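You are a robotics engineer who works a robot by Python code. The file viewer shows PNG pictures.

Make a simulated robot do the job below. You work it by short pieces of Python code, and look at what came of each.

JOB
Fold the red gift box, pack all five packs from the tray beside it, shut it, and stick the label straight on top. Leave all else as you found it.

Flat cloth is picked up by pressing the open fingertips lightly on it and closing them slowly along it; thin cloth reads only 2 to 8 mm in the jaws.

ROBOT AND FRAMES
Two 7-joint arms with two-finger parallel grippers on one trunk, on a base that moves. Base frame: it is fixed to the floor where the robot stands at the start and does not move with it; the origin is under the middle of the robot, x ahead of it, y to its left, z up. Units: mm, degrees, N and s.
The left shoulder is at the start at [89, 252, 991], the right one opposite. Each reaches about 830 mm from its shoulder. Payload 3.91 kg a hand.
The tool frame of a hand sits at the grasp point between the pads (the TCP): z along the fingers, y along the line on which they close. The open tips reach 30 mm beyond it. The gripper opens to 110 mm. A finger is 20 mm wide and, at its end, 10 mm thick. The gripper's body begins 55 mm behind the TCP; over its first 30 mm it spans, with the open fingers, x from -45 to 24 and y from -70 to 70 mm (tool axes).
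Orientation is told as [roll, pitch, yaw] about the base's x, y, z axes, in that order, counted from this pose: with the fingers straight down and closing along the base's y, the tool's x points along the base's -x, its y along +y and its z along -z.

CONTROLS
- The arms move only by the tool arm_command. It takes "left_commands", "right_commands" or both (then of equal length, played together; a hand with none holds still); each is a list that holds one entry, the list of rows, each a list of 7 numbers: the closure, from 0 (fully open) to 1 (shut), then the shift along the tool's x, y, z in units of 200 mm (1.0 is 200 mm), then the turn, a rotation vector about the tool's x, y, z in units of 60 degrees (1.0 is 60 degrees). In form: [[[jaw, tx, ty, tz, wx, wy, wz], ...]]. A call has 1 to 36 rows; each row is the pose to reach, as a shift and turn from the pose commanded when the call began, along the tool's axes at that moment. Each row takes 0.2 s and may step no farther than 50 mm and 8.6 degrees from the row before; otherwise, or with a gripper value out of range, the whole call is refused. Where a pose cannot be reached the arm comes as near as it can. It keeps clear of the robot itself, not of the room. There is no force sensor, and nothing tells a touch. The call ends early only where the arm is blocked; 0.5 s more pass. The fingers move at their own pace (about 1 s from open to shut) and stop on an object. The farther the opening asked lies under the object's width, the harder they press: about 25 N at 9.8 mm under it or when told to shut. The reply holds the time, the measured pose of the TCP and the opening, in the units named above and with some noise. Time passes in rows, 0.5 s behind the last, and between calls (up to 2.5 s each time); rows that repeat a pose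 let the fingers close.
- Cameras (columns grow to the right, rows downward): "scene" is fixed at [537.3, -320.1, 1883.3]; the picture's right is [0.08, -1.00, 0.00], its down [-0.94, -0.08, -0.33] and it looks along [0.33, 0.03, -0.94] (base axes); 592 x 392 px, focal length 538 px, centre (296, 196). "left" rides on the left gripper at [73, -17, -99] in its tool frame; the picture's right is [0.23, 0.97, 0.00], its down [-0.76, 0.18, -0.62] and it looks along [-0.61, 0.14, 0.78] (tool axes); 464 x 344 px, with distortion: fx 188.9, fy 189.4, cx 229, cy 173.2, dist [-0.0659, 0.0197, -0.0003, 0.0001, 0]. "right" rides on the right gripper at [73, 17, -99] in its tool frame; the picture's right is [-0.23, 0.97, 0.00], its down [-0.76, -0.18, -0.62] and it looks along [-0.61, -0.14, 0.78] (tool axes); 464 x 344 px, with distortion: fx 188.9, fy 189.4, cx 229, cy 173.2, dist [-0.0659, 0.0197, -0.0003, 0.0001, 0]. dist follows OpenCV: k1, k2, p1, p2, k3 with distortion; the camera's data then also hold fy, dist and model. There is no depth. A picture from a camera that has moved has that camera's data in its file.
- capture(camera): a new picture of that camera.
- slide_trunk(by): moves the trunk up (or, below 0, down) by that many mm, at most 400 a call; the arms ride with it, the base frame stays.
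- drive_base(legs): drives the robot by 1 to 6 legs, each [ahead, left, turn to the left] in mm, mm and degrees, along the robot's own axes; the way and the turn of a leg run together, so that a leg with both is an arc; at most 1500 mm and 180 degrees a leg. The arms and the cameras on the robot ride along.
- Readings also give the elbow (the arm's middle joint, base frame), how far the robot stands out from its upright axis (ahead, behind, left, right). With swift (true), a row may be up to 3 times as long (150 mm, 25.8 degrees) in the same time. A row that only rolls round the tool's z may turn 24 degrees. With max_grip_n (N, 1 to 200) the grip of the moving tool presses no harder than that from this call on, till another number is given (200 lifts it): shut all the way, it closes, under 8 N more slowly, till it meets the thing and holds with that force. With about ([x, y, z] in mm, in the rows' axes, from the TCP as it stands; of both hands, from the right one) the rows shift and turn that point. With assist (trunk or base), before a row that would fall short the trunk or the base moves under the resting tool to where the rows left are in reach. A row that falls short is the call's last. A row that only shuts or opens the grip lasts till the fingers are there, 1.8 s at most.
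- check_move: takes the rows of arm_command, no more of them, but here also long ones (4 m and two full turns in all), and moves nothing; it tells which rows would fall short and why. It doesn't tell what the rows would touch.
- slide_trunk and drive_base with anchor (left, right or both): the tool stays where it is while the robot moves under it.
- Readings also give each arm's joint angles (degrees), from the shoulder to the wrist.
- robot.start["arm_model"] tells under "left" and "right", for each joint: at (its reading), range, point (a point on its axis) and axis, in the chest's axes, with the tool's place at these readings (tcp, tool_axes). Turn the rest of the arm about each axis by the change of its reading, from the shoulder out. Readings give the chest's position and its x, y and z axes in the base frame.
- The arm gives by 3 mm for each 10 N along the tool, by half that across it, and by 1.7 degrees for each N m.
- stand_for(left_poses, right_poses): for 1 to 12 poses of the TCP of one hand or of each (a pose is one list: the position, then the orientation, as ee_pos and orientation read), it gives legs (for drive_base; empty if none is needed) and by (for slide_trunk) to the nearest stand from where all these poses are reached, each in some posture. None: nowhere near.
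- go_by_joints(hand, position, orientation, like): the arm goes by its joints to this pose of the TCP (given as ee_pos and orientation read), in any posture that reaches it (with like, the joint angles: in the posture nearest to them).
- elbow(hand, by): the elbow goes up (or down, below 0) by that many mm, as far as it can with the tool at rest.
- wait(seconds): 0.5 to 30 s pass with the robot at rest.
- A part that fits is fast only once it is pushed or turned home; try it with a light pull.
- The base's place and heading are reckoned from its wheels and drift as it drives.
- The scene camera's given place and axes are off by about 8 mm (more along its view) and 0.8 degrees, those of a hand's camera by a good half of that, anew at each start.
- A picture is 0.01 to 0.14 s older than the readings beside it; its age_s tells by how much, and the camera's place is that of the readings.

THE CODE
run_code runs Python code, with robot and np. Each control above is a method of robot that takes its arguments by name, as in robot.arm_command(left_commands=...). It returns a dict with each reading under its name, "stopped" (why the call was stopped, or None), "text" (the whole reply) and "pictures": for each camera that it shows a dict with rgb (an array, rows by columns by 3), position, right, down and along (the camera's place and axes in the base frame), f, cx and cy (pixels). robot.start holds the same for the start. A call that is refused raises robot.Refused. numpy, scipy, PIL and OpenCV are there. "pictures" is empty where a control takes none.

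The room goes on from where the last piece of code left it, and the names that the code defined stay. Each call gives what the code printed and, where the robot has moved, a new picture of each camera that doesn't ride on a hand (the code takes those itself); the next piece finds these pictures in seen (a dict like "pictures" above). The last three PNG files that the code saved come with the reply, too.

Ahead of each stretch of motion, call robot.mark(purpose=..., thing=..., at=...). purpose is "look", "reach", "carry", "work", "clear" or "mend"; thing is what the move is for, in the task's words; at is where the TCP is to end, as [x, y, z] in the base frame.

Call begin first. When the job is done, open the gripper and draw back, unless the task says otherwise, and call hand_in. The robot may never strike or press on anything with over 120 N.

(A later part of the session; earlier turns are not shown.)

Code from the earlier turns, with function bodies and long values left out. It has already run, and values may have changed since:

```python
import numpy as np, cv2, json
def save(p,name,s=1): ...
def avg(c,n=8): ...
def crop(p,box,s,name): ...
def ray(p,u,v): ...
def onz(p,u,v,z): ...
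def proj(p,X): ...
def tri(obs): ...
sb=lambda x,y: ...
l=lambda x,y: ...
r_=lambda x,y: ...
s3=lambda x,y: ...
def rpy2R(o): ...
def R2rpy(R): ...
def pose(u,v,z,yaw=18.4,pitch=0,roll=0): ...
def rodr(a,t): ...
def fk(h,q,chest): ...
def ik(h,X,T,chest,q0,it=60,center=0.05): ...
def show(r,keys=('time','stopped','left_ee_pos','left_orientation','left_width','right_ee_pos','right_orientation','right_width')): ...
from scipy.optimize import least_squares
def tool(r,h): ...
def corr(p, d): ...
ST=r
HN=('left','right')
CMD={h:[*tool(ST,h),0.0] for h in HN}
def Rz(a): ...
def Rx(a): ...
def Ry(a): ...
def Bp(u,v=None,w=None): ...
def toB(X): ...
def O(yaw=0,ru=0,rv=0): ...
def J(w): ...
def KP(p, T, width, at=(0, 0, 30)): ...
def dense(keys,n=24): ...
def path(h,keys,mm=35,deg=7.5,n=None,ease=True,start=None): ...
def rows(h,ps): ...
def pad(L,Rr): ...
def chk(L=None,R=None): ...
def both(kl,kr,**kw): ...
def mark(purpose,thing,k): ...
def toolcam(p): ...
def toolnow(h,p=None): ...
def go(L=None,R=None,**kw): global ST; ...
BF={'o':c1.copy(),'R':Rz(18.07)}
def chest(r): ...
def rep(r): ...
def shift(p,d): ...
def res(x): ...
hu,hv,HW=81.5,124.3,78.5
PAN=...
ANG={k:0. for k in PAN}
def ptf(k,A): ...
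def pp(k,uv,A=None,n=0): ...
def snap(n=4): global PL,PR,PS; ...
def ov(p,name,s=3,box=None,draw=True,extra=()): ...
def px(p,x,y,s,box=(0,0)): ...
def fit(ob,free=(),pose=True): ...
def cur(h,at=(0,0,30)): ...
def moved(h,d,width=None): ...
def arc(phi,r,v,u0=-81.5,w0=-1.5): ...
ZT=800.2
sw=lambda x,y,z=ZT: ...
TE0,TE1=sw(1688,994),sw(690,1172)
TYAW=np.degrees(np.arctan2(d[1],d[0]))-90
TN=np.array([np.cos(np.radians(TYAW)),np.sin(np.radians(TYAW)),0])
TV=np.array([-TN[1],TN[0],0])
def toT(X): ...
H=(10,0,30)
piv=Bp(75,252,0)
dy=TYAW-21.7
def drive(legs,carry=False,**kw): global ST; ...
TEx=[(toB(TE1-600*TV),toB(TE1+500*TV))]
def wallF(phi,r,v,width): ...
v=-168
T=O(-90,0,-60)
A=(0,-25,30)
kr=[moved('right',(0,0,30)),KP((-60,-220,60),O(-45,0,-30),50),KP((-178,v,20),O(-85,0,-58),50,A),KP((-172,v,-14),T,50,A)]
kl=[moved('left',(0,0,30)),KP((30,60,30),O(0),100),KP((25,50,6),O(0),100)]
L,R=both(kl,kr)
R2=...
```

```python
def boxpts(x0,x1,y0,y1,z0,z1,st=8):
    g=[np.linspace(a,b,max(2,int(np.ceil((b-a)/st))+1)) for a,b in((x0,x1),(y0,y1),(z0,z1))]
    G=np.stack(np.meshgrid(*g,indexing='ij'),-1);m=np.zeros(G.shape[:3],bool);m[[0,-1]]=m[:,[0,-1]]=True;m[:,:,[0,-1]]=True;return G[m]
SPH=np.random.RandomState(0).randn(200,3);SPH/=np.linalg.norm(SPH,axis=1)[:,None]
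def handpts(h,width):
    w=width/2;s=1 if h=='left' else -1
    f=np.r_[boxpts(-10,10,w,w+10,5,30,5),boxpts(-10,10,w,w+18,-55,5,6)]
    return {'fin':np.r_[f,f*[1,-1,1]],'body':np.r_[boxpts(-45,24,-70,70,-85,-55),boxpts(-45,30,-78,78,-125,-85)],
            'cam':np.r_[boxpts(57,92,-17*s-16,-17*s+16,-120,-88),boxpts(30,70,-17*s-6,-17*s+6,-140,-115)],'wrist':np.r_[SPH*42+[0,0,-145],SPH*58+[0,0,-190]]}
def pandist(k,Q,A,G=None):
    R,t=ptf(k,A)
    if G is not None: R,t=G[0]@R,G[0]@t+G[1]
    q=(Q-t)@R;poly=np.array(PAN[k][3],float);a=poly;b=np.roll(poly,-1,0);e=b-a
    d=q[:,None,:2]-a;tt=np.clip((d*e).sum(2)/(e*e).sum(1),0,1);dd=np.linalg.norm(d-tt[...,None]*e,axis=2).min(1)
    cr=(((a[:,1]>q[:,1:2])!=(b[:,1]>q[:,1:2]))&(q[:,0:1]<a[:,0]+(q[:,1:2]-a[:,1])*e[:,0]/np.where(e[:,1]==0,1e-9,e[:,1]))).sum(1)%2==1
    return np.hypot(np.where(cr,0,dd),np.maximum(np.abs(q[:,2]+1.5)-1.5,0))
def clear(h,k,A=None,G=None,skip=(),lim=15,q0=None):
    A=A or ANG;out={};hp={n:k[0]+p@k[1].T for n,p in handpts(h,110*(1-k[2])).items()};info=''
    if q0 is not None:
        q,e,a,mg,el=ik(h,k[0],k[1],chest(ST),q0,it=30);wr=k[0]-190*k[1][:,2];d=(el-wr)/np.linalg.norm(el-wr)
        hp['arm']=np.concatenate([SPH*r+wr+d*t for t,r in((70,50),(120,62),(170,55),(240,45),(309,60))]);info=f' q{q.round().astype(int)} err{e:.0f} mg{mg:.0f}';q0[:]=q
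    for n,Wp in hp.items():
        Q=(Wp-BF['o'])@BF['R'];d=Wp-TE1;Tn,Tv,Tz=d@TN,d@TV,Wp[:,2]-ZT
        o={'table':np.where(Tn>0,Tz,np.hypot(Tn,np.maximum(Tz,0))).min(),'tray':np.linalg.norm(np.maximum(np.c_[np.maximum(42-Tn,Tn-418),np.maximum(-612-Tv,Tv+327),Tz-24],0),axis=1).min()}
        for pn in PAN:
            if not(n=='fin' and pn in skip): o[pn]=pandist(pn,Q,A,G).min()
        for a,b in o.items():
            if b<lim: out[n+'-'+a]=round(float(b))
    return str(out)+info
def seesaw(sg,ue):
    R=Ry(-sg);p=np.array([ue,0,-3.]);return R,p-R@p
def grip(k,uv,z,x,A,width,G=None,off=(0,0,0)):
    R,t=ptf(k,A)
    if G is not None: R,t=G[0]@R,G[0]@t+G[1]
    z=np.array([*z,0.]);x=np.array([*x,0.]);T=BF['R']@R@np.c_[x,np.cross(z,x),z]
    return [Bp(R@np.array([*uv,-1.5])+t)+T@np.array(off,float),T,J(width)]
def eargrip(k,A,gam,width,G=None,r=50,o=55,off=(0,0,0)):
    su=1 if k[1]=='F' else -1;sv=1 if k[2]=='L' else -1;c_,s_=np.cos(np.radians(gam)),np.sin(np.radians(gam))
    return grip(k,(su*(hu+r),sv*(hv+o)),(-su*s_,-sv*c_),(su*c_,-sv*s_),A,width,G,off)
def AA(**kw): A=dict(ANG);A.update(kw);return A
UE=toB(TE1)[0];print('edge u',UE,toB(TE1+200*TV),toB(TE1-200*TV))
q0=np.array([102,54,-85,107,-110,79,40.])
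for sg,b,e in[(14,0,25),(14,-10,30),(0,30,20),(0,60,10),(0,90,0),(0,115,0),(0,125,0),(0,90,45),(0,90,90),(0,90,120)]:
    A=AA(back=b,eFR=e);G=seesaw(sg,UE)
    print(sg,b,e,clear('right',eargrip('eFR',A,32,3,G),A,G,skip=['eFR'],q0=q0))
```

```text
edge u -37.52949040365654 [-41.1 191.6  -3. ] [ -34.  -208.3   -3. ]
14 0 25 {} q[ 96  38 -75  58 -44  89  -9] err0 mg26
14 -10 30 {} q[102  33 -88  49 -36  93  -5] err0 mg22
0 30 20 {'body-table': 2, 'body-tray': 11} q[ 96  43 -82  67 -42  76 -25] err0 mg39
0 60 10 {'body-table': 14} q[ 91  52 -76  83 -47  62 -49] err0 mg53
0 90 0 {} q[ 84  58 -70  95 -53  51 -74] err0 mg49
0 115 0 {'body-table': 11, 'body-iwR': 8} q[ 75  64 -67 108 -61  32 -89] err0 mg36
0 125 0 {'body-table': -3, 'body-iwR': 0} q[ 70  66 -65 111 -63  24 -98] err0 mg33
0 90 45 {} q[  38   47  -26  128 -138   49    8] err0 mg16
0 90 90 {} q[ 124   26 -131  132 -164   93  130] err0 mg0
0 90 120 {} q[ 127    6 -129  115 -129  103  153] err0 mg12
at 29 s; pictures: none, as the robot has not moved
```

```python
def scan(h,ps,A=None,G=None,skip=(),every=1,lim=15):
    q0=np.array(ST[h+'_joint angles'],float)
    for i,k in enumerate(ps):
        s=clear(h,k,A[i] if isinstance(A,list) else A,G[i] if isinstance(G,list) else G,skip,lim,q0)
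        if i%every==0 or i==len(ps)-1 or not s.startswith('{}'): print(h[0],i,s)
GAM=38
kg=eargrip('eFR',AA(eFR=30),GAM,3,seesaw(14,UE),r=54)
Tg=kg[1];print('lower finger side',np.sign(Tg[2,1]),BF['R'].T@Tg, toB(kg[0]+30*Tg[:,2]))
sgn=-np.sign(Tg[2,1]);A=(0,sgn*25,30)
pre=KP((122,-222,30),Tg,50,A)
kr=[moved('right',(0,0,35)),KP((95,-235,60),O(-70,20,0),40),pre]
TL_=O(0,0,-18)
kl=[moved('left',(0,0,30)),KP((-60,40,35),TL_,100,H),KP((-77,10,6),TL_,100,H)]
L,R=both(kl,kr);print(len(R));scan('right',R,every=3);scan('left',L,every=6);chk(L,R)
```

```text
lower finger side -1.0 [[ 0.8  0.2 -0.5]
 [ 0.5 -0.5  0.7]
 [-0.1 -0.8 -0.5]] [ 108.2 -152.2   51.3]
25
r 0 {} q[ 106   54  -88  107 -108   79 -120] err0 mg36
r 3 {} q[ 111   54  -90  105  -98   80 -107] err0 mg35
r 6 {} q[112  55 -89 101 -90  78 -91] err0 mg37
r 9 {} q[110  56 -86  99 -84  76 -75] err0 mg39
r 12 {} q[109  55 -85  94 -77  77 -60] err0 mg38
r 15 {} q[111  49 -89  81 -66  84 -50] err0 mg31
r 18 {} q[113  44 -95  68 -53  88 -40] err0 mg27
r 21 {} q[ 113   38 -103   55  -38   93  -30] err0 mg22
r 24 {} q[ 112   35 -108   46  -26   96  -21] err0 mg19
l 0 {'fin-table': 7, 'fin-stL': 14, 'fin-iwL': 4} q[110  43 -93  97  75 -76  51] err0 mg39
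l 6 {} q[111  41 -92 107  72 -80  63] err0 mg35
l 12 {} q[113  35 -96 117  68 -81  79] err0 mg27
l 18 {} q[ 117   24 -100  122   65  -83   96] err0 mg22
l 23 {'fin-base': 10, 'fin-front': 13} q[ 115   14 -104  122   62  -84  106] err0 mg22
l 24 {'fin-base': 6, 'fin-front': 7} q[ 115   13 -104  121   61  -84  107] err0 mg23
CHECK every row is in reach
at 29 s; pictures: scene
```

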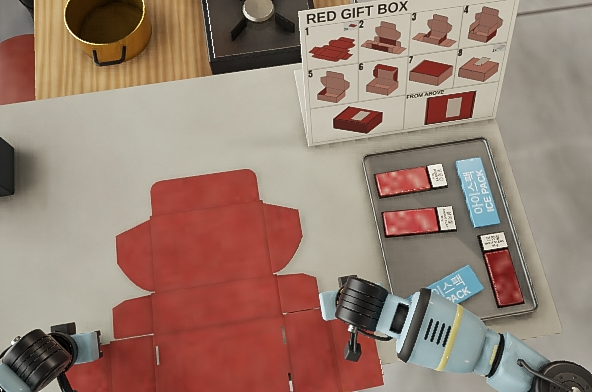

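```python
kl[0]=moved('left',(6,0,30))
L,R=both(kl,kr)
mark('reach','back wall of the box',R[-1]);go(L,R);snap()
TEx=[(toB(TE1-600*TV),toB(TE1+500*TV))]
ov(PR,'right.png',3,extra=TEx);ov(PL,'left.png',3,extra=TEx)
```

```text
t 35.0 rows 25
left tip [-68.8  11.4  10. ] dev [-1.4  1.4  0.9] cam [-0.9  0.1 -0.4] fk [0.1 0.6 1. ] ang [-0.  -0.1 -0.3] w 99.5 q [108  14 -98 122  58 -90 103]
right tip [ 115.2 -208.4   51.6] dev [-1.6  1.1  0.6] cam [-0.8  1.  -1. ] fk [ 0.4  0.4 -0.2] ang [-0.1  0.3 -0.1] w 49.2 q [ 99  35 -74  45 -50 103 -11]
at 35 s; pictures: scene, right.png, left.png
```

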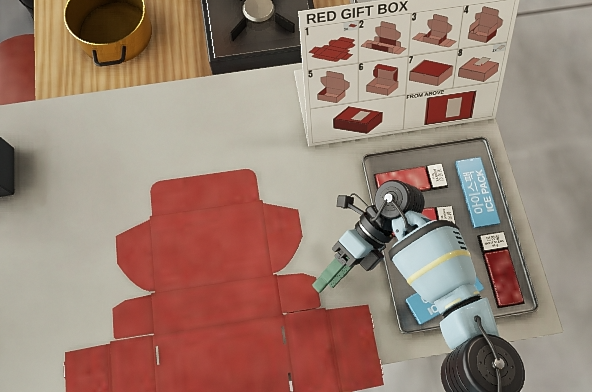

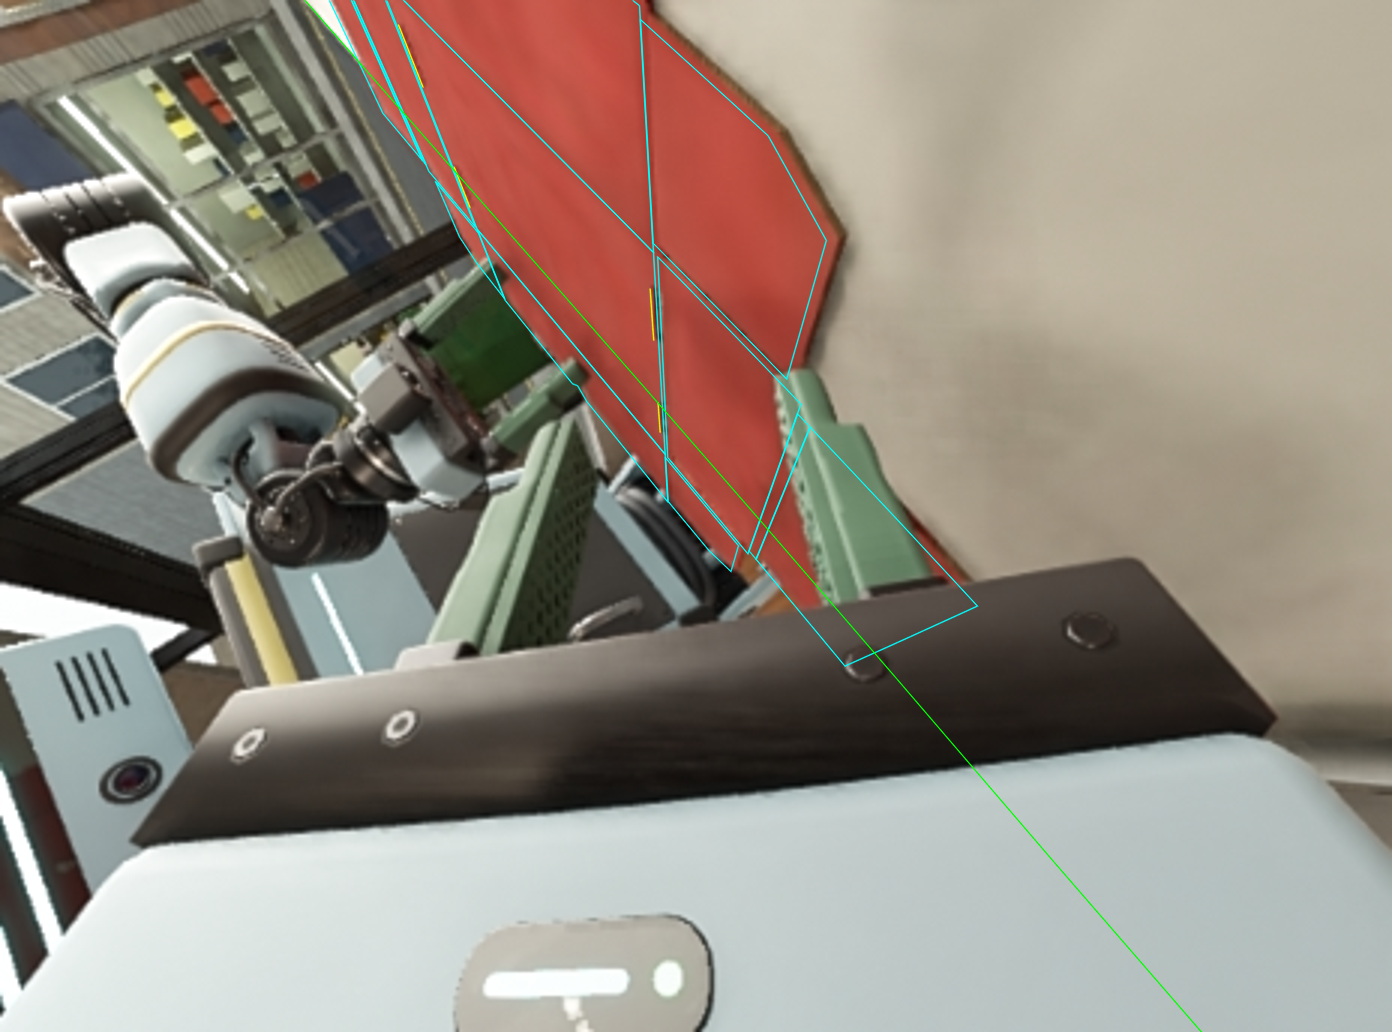

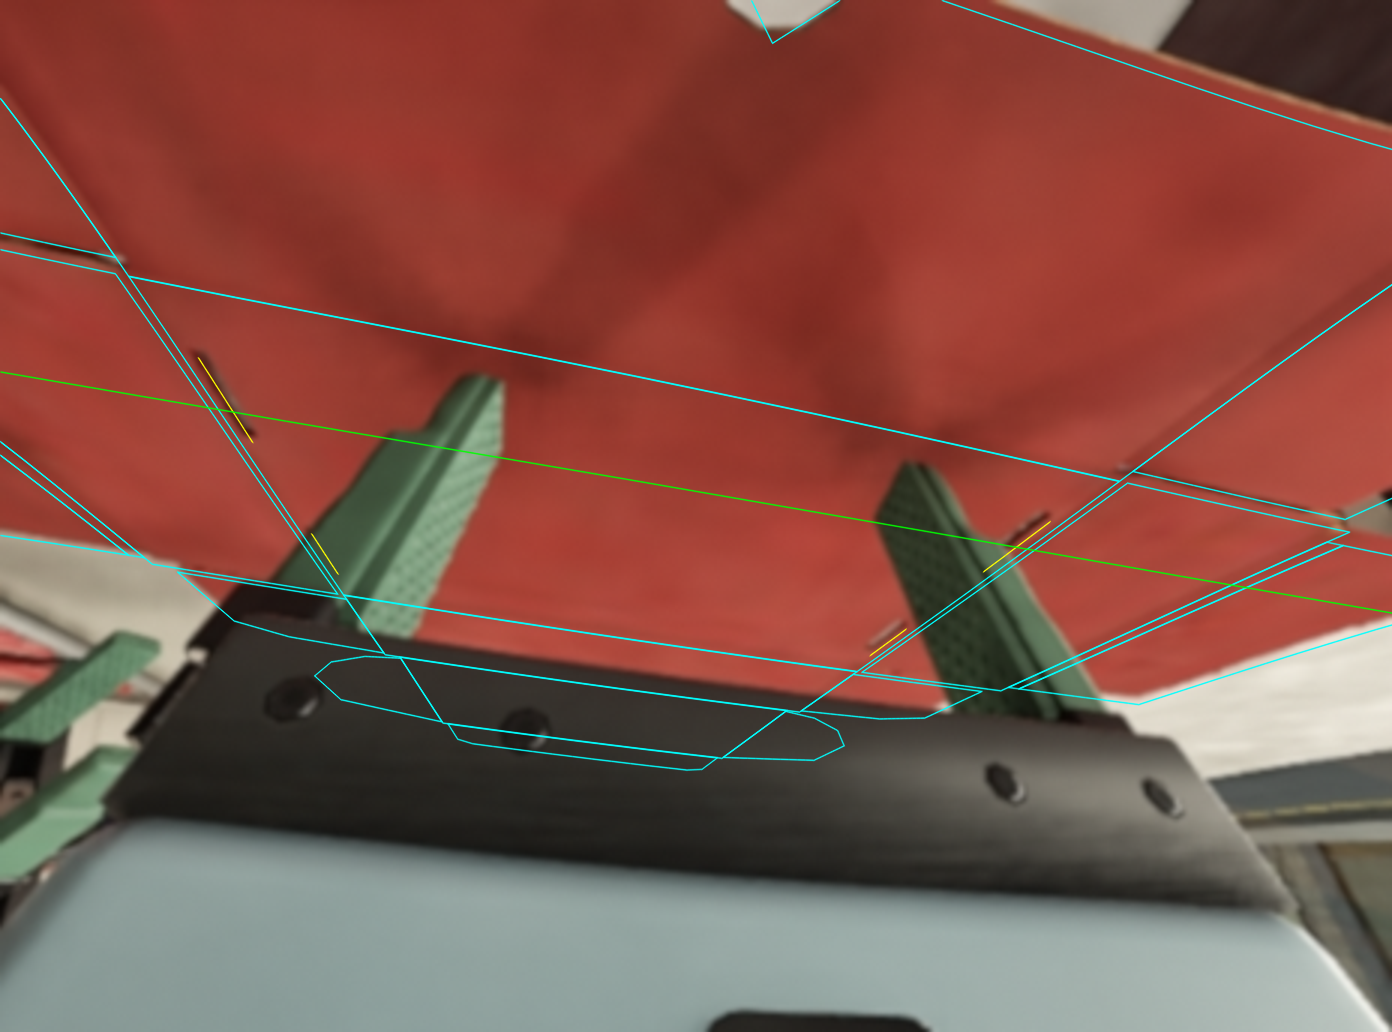

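```python
L=[KP((-77,10,w),TL_,100,H) for w in(1,-3,-7,-10.5)]
mark('work','red gift box',L[-1]);go(L);snap()
GS=seesaw(14,UE)
def withG(G,f,*a,**k):
    o,R=BF['o'].copy(),BF['R'].copy();BF['o']=o+R@G[1];BF['R']=R@G[0]
    try: return f(*a,**k)
    finally: BF['o'],BF['R']=o,R
withG(GS,ov,PR,'right.png',3);withG(GS,ov,PL,'left.png',2.5);withG(GS,ov,PS,'scene.png',3,(50,100,450,392))
```

```text
t 36.1 rows 4
left tip [-69.5  11.2  -3.1] dev [-2.1  1.2  4.3] cam [-0.5 -0.2  4. ] fk [-0.8  0.2  3.8] ang [ 0.1 -0.3 -0.3] w 99.6 q [ 107   14 -100  121   56  -90  103]
right tip [ 115.1 -208.5   51.6] dev [-1.7  0.9  0.6] cam [-1.   0.8 -1.1] fk [ 0.3  0.3 -0. ] ang [-0.   0.2 -0.1] w 49.2 q [ 99  35 -74  45 -50 103 -11]
at 36 s; pictures: scene, right.png, left.png, scene.png
```

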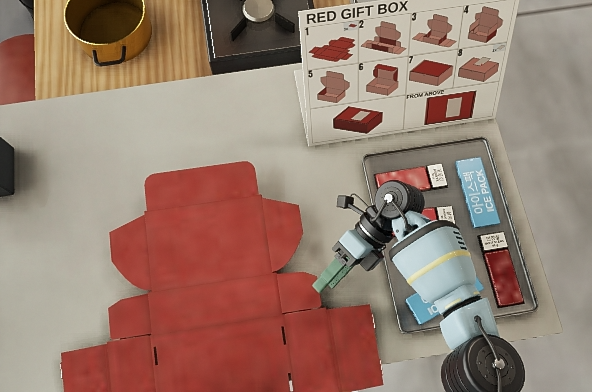

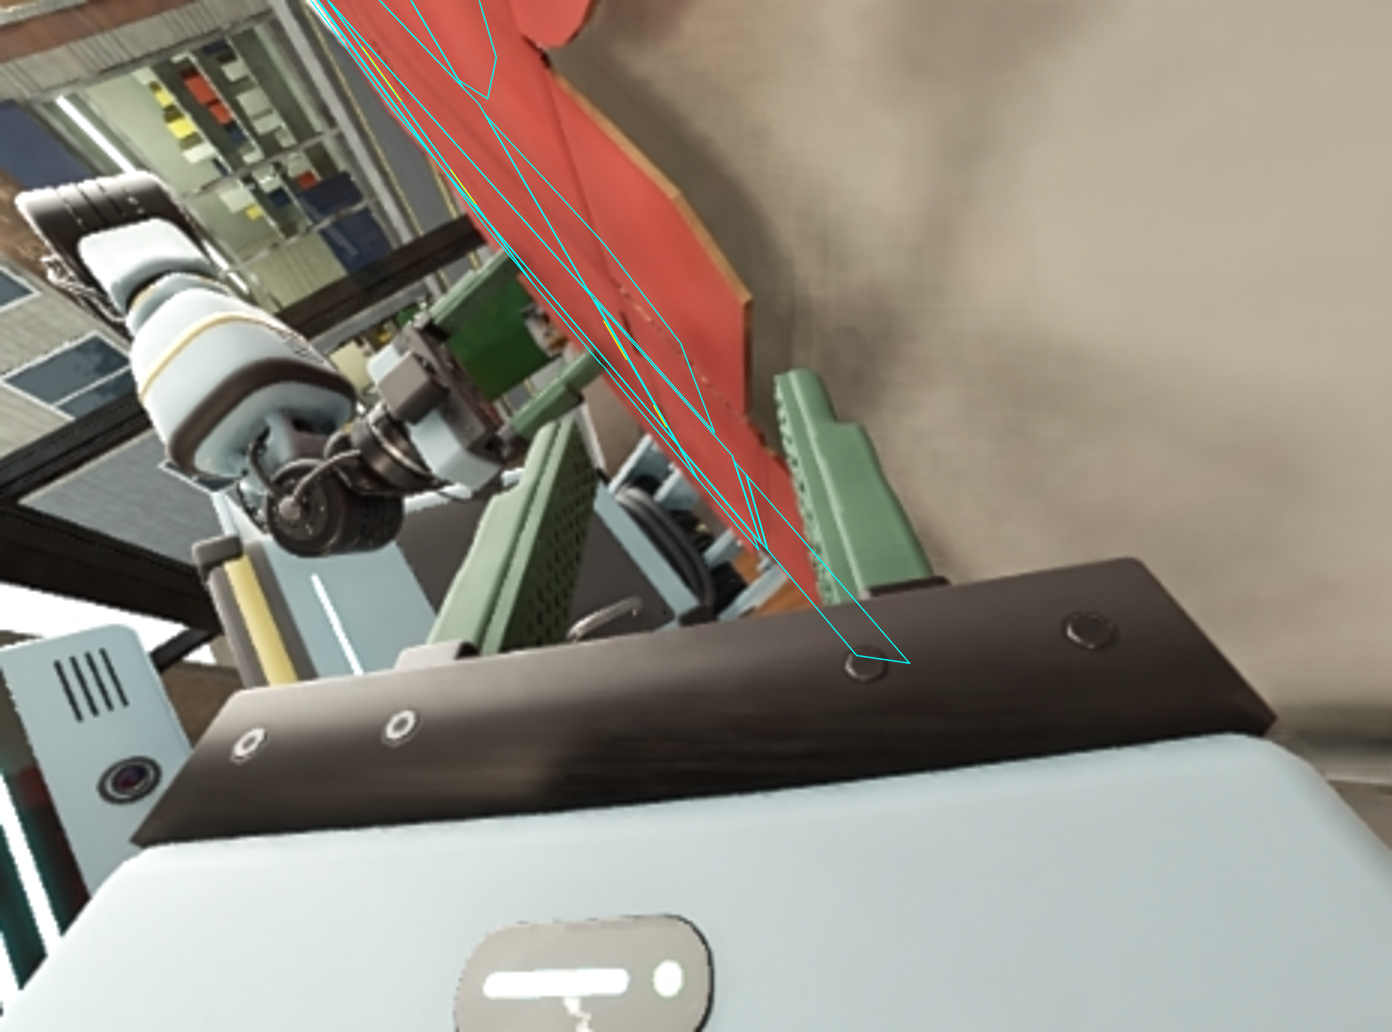

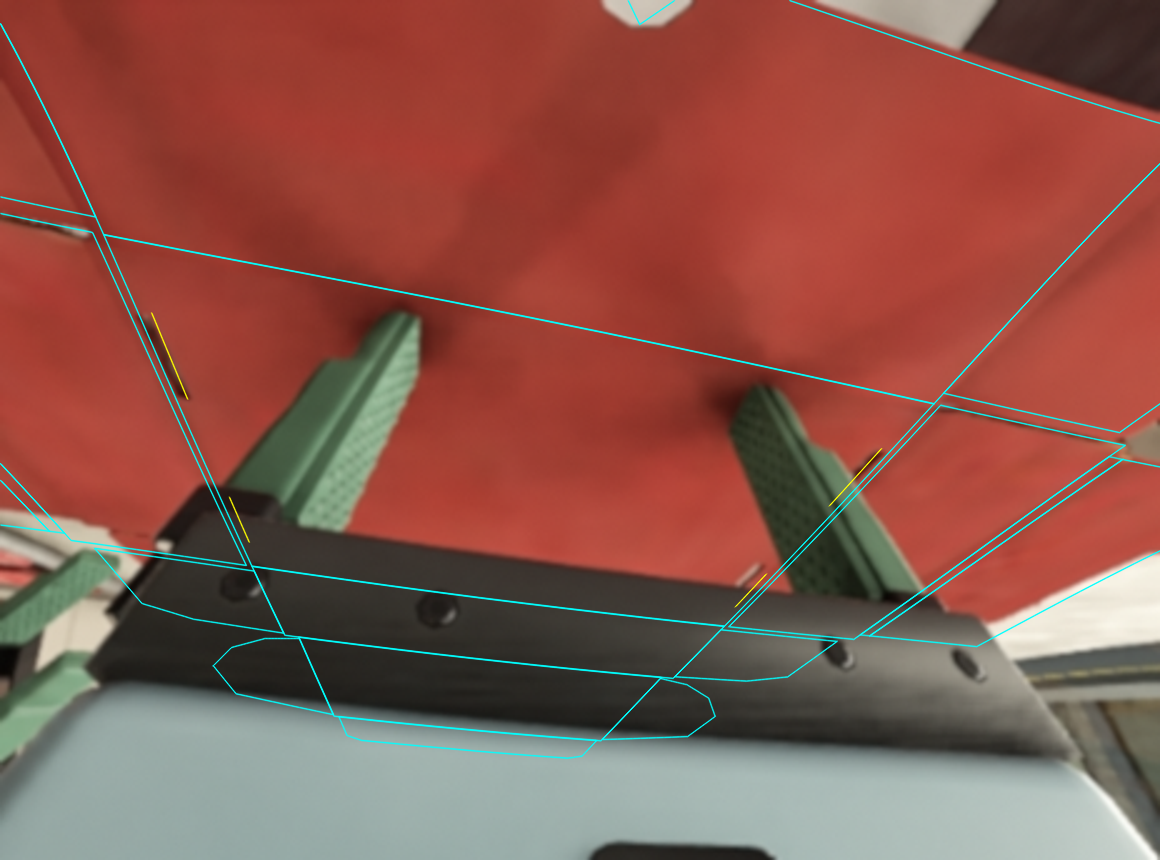

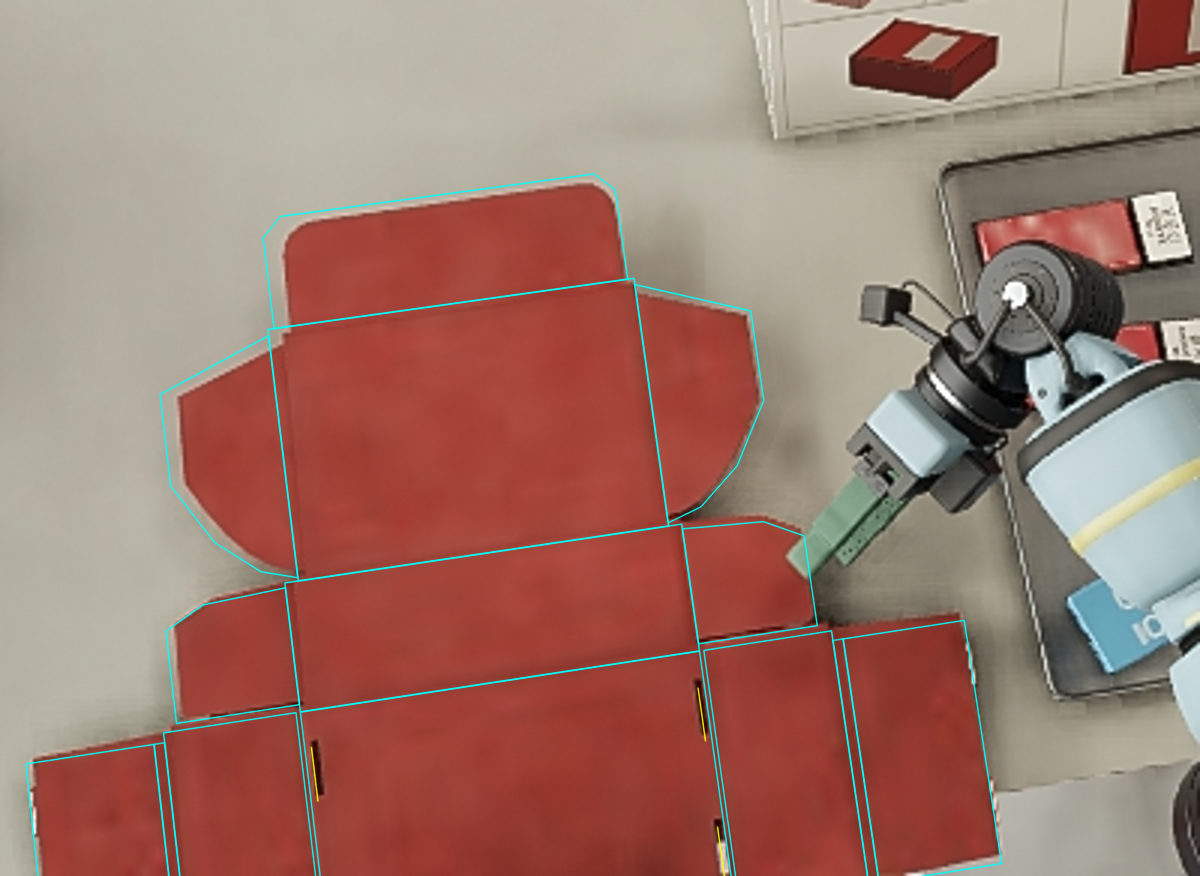

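```python
def fitS(ob,free=(),sg0=10):
    def res(x):
        A=dict(ANG);A.update(zip(free,x[3:]));G=seesaw(x[0],UE)
        e=[proj(q[0],Bp(G[0]@(pp(k,uv,A)+[x[1],x[2],0])+G[1]))[0]-q[1:] for k,uv,q in ob]
        return np.r_[np.ravel(e),x[1:3]*.3,x[3:]*.01]
    so=least_squares(res,np.r_[sg0,0,0,np.zeros(len(free))],loss='soft_l1');print(so.x,so.fun);return so.x
bx=(50,100)
xs=fitS([('eFR',(142.5,-199.6),px(PR,745,296,3)),('eFR',(155,-175.5),px(PR,675,195,3)),('eFR',(158,-124.3),px(PR,549,72,3)),
('wL',(288,186.7),px(PS,179,398,3,bx)),('wR',(288,-186.7),px(PS,747,315,3,bx)),('lid',(319,116),px(PS,283,334,3,bx)),('lid',(319,-116),px(PS,631,283,3,bx)),('eFL',(142.5,199.6),px(PS,173,627,3,bx)),('iwL',(75.5,292),px(PS,32,760,3,bx)),('iwR',(75.5,-292),px(PS,961,613,3,bx)),
('base',(59.4,120.2),px(PL,738,586,2.5)),('base',(26.3,120.2),px(PL,764,566,2.5)),('base',(-59.4,-120.2),px(PL,146,314,2.5)),('base',(-59.4,120.2),px(PL,877,450,2.5))],['back','lid'])
```

```text
[ 9.1 -0.2 -0.5 -2.4  1.6] [-0.9  0.5 -0.3 -0.4  0.4 -0.9 -0.8 -0.2  0.6  0.5 -0.3  0.4  1.6  0.9  0.7  0.5  0.2  0.3  0.3  1.9 -2.8  2.2 -0.7 -1.1 -0.3  0.6  2.1  0.7 -0.1 -0.1 -0.
  0. ]
at 36 s; pictures: none, as the robot has not moved
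```

```python
GS=seesaw(16,UE);Ag=AA(back=-2,lid=1.5,eFR=22);A0=AA(back=-2,lid=1.5)
kg=eargrip('eFR',Ag,GAM,3,GS,r=54);Tg=kg[1];A=(0,sgn*25,30)
print(toB(kg[0]+30*Tg[:,2]),withG(GS,Bp,pp('eFR',(135,-199.6),A0)),GS[0]@pp('eFR',(125,-199.6),A0)+GS[1])
k1=KP((120,-218,31),Tg,50,A);k2=KP((110,-178,30),Tg,50,A);k3=eargrip('eFR',Ag,GAM,12,GS,r=54);k4=eargrip('eFR',Ag,GAM,0,GS,r=54)
for k,a in((k1,A0),(k2,A0),(k4,Ag)): print(clear('right',k,a,GS,lim=20))
for sg,b,e in[(16,-2,22),(12,8,24),(8,18,25),(4,28,26),(0,38,25),(0,50,20),(0,65,11),(0,80,3),(0,90,0),(0,110,0),(0,125,0)]:
    A_=AA(back=b,eFR=e);G=seesaw(sg,UE);print(sg,b,e,clear('right',eargrip('eFR',A_,GAM,3,G,r=54),A_,G,skip=['eFR'],lim=20))
```

```text
[ 108.  -153.9   51.3] [ 719.  -352.8  848.8] [ 118.3 -199.6   43.2]
{'fin-eFR': 17, 'body-tray': 12}
{'fin-eFR': 0}
{'fin-eFR': 0, 'cam-wR': 9}
16 -2 22 {'cam-wR': 10}
12 8 24 {'cam-wR': 11}
8 18 25 {'cam-wR': 11}
4 28 26 {'cam-wR': 12}
0 38 25 {'cam-wR': 11}
0 50 20 {'cam-wR': 10}
0 65 11 {'cam-wR': 7}
0 80 3 {'cam-wR': 5}
0 90 0 {'cam-wR': 5}
0 110 0 {'cam-wR': 5}
0 125 0 {'fin-table': 20, 'fin-swR': 17, 'body-table': 7, 'body-iwR': 4, 'cam-wR': 5}
at 36 s; pictures: none, as the robot has not moved
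```

```python
GAM=36
def eg(A,w,G=None,k='eFR'): return eargrip(k,A,GAM,w,G,r=54,o=57)
Tg=eg(Ag,3,GS)[1]
k1=KP((120,-218,32),Tg,50,A);k2=KP((110,-180,30),Tg,50,A)
L=[KP((-76.5,10,-13),TL_,100,H),KP((-76,10,-15.5),TL_,100,H)]
R=path('right',[k1],n=3,ease=False)+path('right',[k2],n=3,start=k1,ease=False)+path('right',[eg(Ag,12,GS)],n=4,start=k2,ease=False)+[eg(Ag,0,GS)]
chk(L,R)
mark('reach','back wall of the box',R[-1]);go(L,R);snap()
ANG.update(Ag)
withG(GS,ov,PR,'right.png',3);withG(GS,ov,PL,'left.png',2.5);withG(GS,ov,PS,'scene.png',3,(50,100,450,392))
```

```text
CHECK every row is in reach
t 38.9 rows 11
left tip [-67.7   9.7  -6.9] dev [-1.4 -0.4  5.5] cam [-1.8 -0.7  3.1] fk [-3.1 -0.8  5.4] ang [ 0.3 -0.4 -0.4] w 99.6 q [ 106   14 -100  120   56  -89  103]
right tip [ 106.9 -153.4   54. ] dev [-1.9  1.7  1.9] cam [-1.   2.  -1.3] fk [-2.3  1.   1.4] ang [ 0.5 -0.2 -0.1] w 2.6 q [ 95  33 -70  50 -46  98 -12]
at 39 s; pictures: scene, right.png, left.png, scene.png
```

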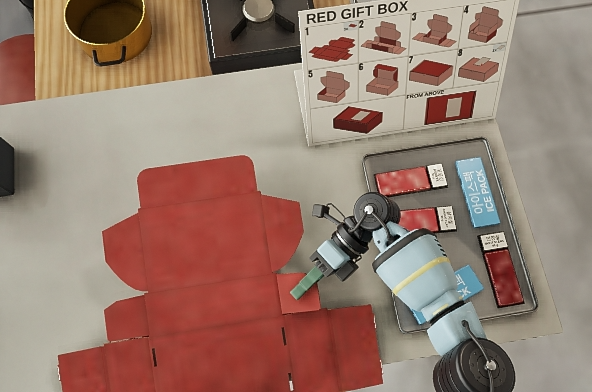

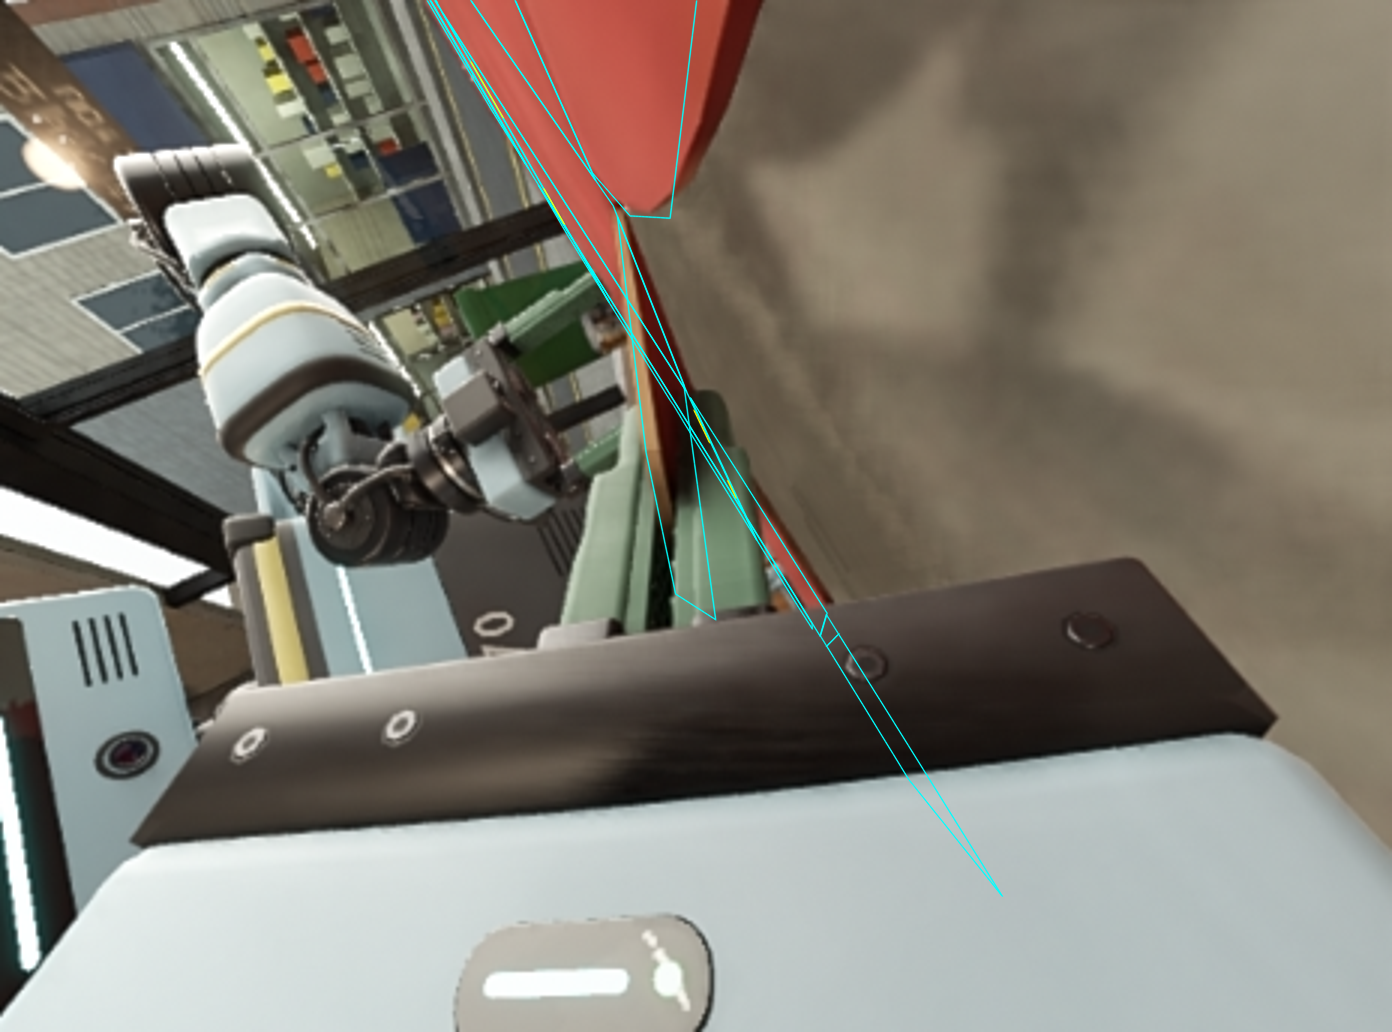

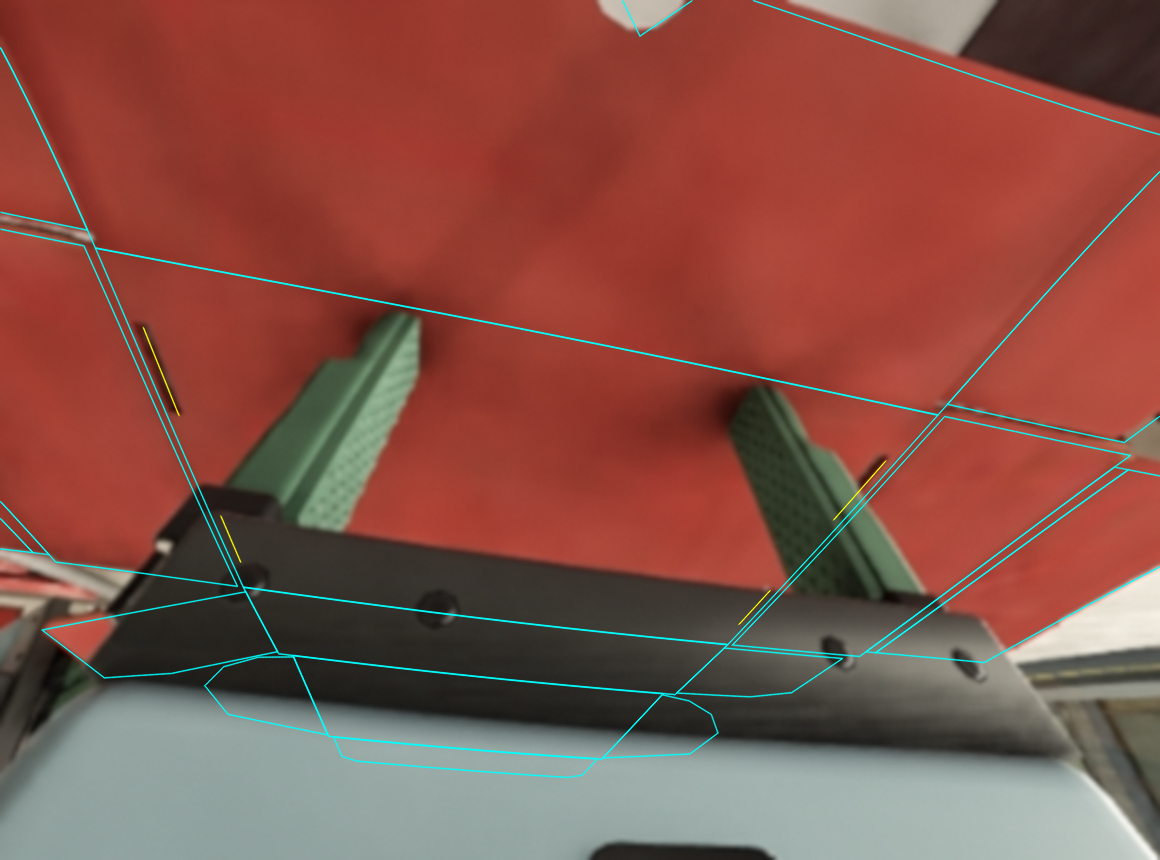

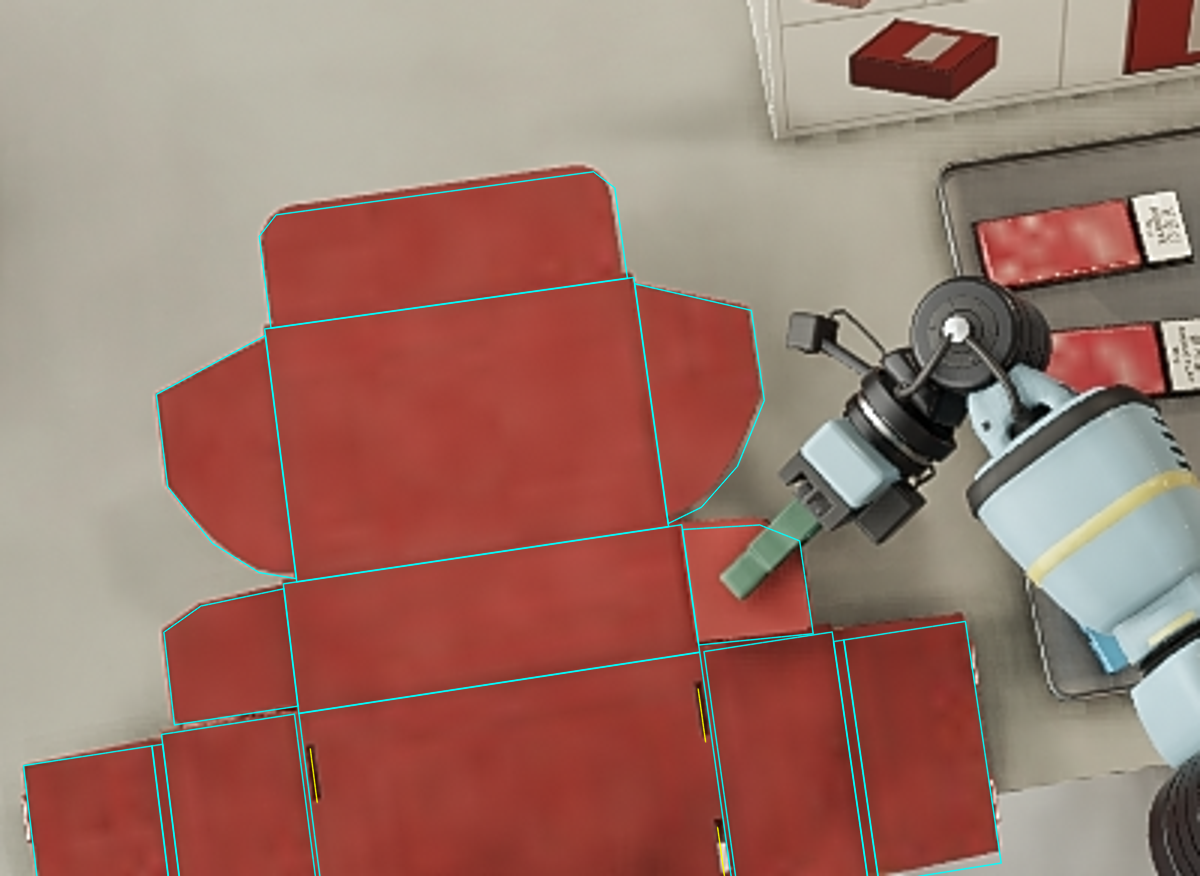

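```python
TL_=O(0,0,-45)
def onbase(u,v,w,sg): G=seesaw(sg,UE);return G[0]@np.array([u,v,w])+G[1]
kl=[KP((-72,10,6),O(0,0,-20),100,H),KP((10,18,32),O(0,0,-38),100,H),KP(onbase(42,20,3,15),TL_,100,H)]
L=path('left',kl,mm=30);n0=len(L)
R=[CMD['right']]*n0;As=[Ag]*n0;Gs=[GS]*n0
sched=[(14,2,23),(12,8,24),(10,13,24.5),(8,18,25),(6,23,25.5),(4,28,26),(2,33,25.5),(0,38,25),(0,44,22.5),(0,50,20),(0,56,16.5),(0,62,13),(0,68,9.5),(0,74,6),(0,80,3),(0,86,1),(0,90,0)]
for sg,b,e in sched:
    A_=AA(back=b,eFR=e,lid=0);G=seesaw(sg,UE);R.append(eg(A_,0,G));L.append(KP(onbase(42,20,-2 if sg>9 else -5,sg),TL_,100,H));As.append(A_);Gs.append(G)
scan('left',L,As,Gs,skip=['base'],every=9);scan('right',R,As,Gs,skip=['eFR'],every=9,lim=8)
chk(L,R)
```

```text
l 0 {'fin-front': 12} q[ 111   13 -102  120   57  -86  105] err0 mg24
l 8 {'fin-table': 15} q[ 106   15 -102  114   27  -88  100] err0 mg27
l 9 {'fin-table': 9} q[ 104   15 -102  114   26  -88  100] err0 mg27
l 10 {'fin-table': 6} q[ 103   16 -101  113   25  -88   99] err0 mg27
l 11 {'fin-table': 4} q[ 102   16 -101  113   24  -88   98] err0 mg27
l 12 {'fin-table': 1} q[ 101   16 -101  113   24  -88   98] err0 mg27
l 13 {'fin-table': -2} q[ 101   16 -100  113   23  -88   97] err0 mg27
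l 14 {'fin-table': -2} q[ 100   16 -100  113   23  -88   97] err0 mg27
l 15 {'fin-table': -2} q[ 100   16 -100  113   23  -88   97] err0 mg27
l 16 {'fin-table': -2} q[100  16 -99 113  23 -88  97] err0 mg27
l 17 {'fin-table': -2} q[100  16 -99 113  23 -88  97] err0 mg27
l 18 {'fin-table': -2} q[100  16 -99 113  23 -88  97] err0 mg27
l 19 {'fin-table': -2} q[100  16 -99 113  23 -88  96] err0 mg27
l 20 {'fin-table': -2} q[100  16 -99 113  23 -88  96] err0 mg27
l 21 {'fin-table': -2} q[100  16 -99 113  22 -88  96] err0 mg27
l 22 {'fin-table': -2} q[100  16 -99 113  22 -88  96] err0 mg27
r 0 {} q[102  34 -87  49 -34  94 -17] err0 mg21
r 9 {} q[105  41 -92  64 -38  80 -20] err0 mg35
r 18 {} q[ 92  54 -75  88 -53  60 -49] err0 mg55
r 22 {} q[ 86  57 -71  95 -58  53 -68] err0 mg49
CHECK every row is in reach
at 39 s; pictures: scene
```

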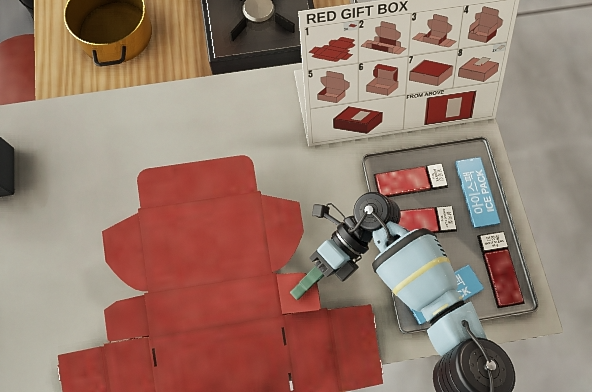

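```python
mark('work','back wall of the box',R[-1]);go(L,R);snap()
ANG.update(As[-1])
ov(PR,'right.png',2.5);ov(PL,'left.png',2.5);ov(PS,'scene.png',3,(50,100,450,392))
```

```text
t 43.9 rows 23
left tip [49.8 20.3  8.7] dev [0.4 0.6 6.4] cam [ 1.2 -0.4  5.2] fk [-1.1 -0.6  6.6] ang [-0.4 -0.7 -0.3] w 98.9 q [ 109   14 -108  114   27  -85  106]
right tip [  81.7 -156.4   37.5] dev [-1.4  0.7  1.2] cam [-0.8  1.1 -1. ] fk [-2.3 -1.   0.8] ang [-0.1  0.2 -0.3] w 2.6 q [ 79  56 -60  96 -64  57 -65]
at 44 s; pictures: scene, right.png, left.png, scene.png
```

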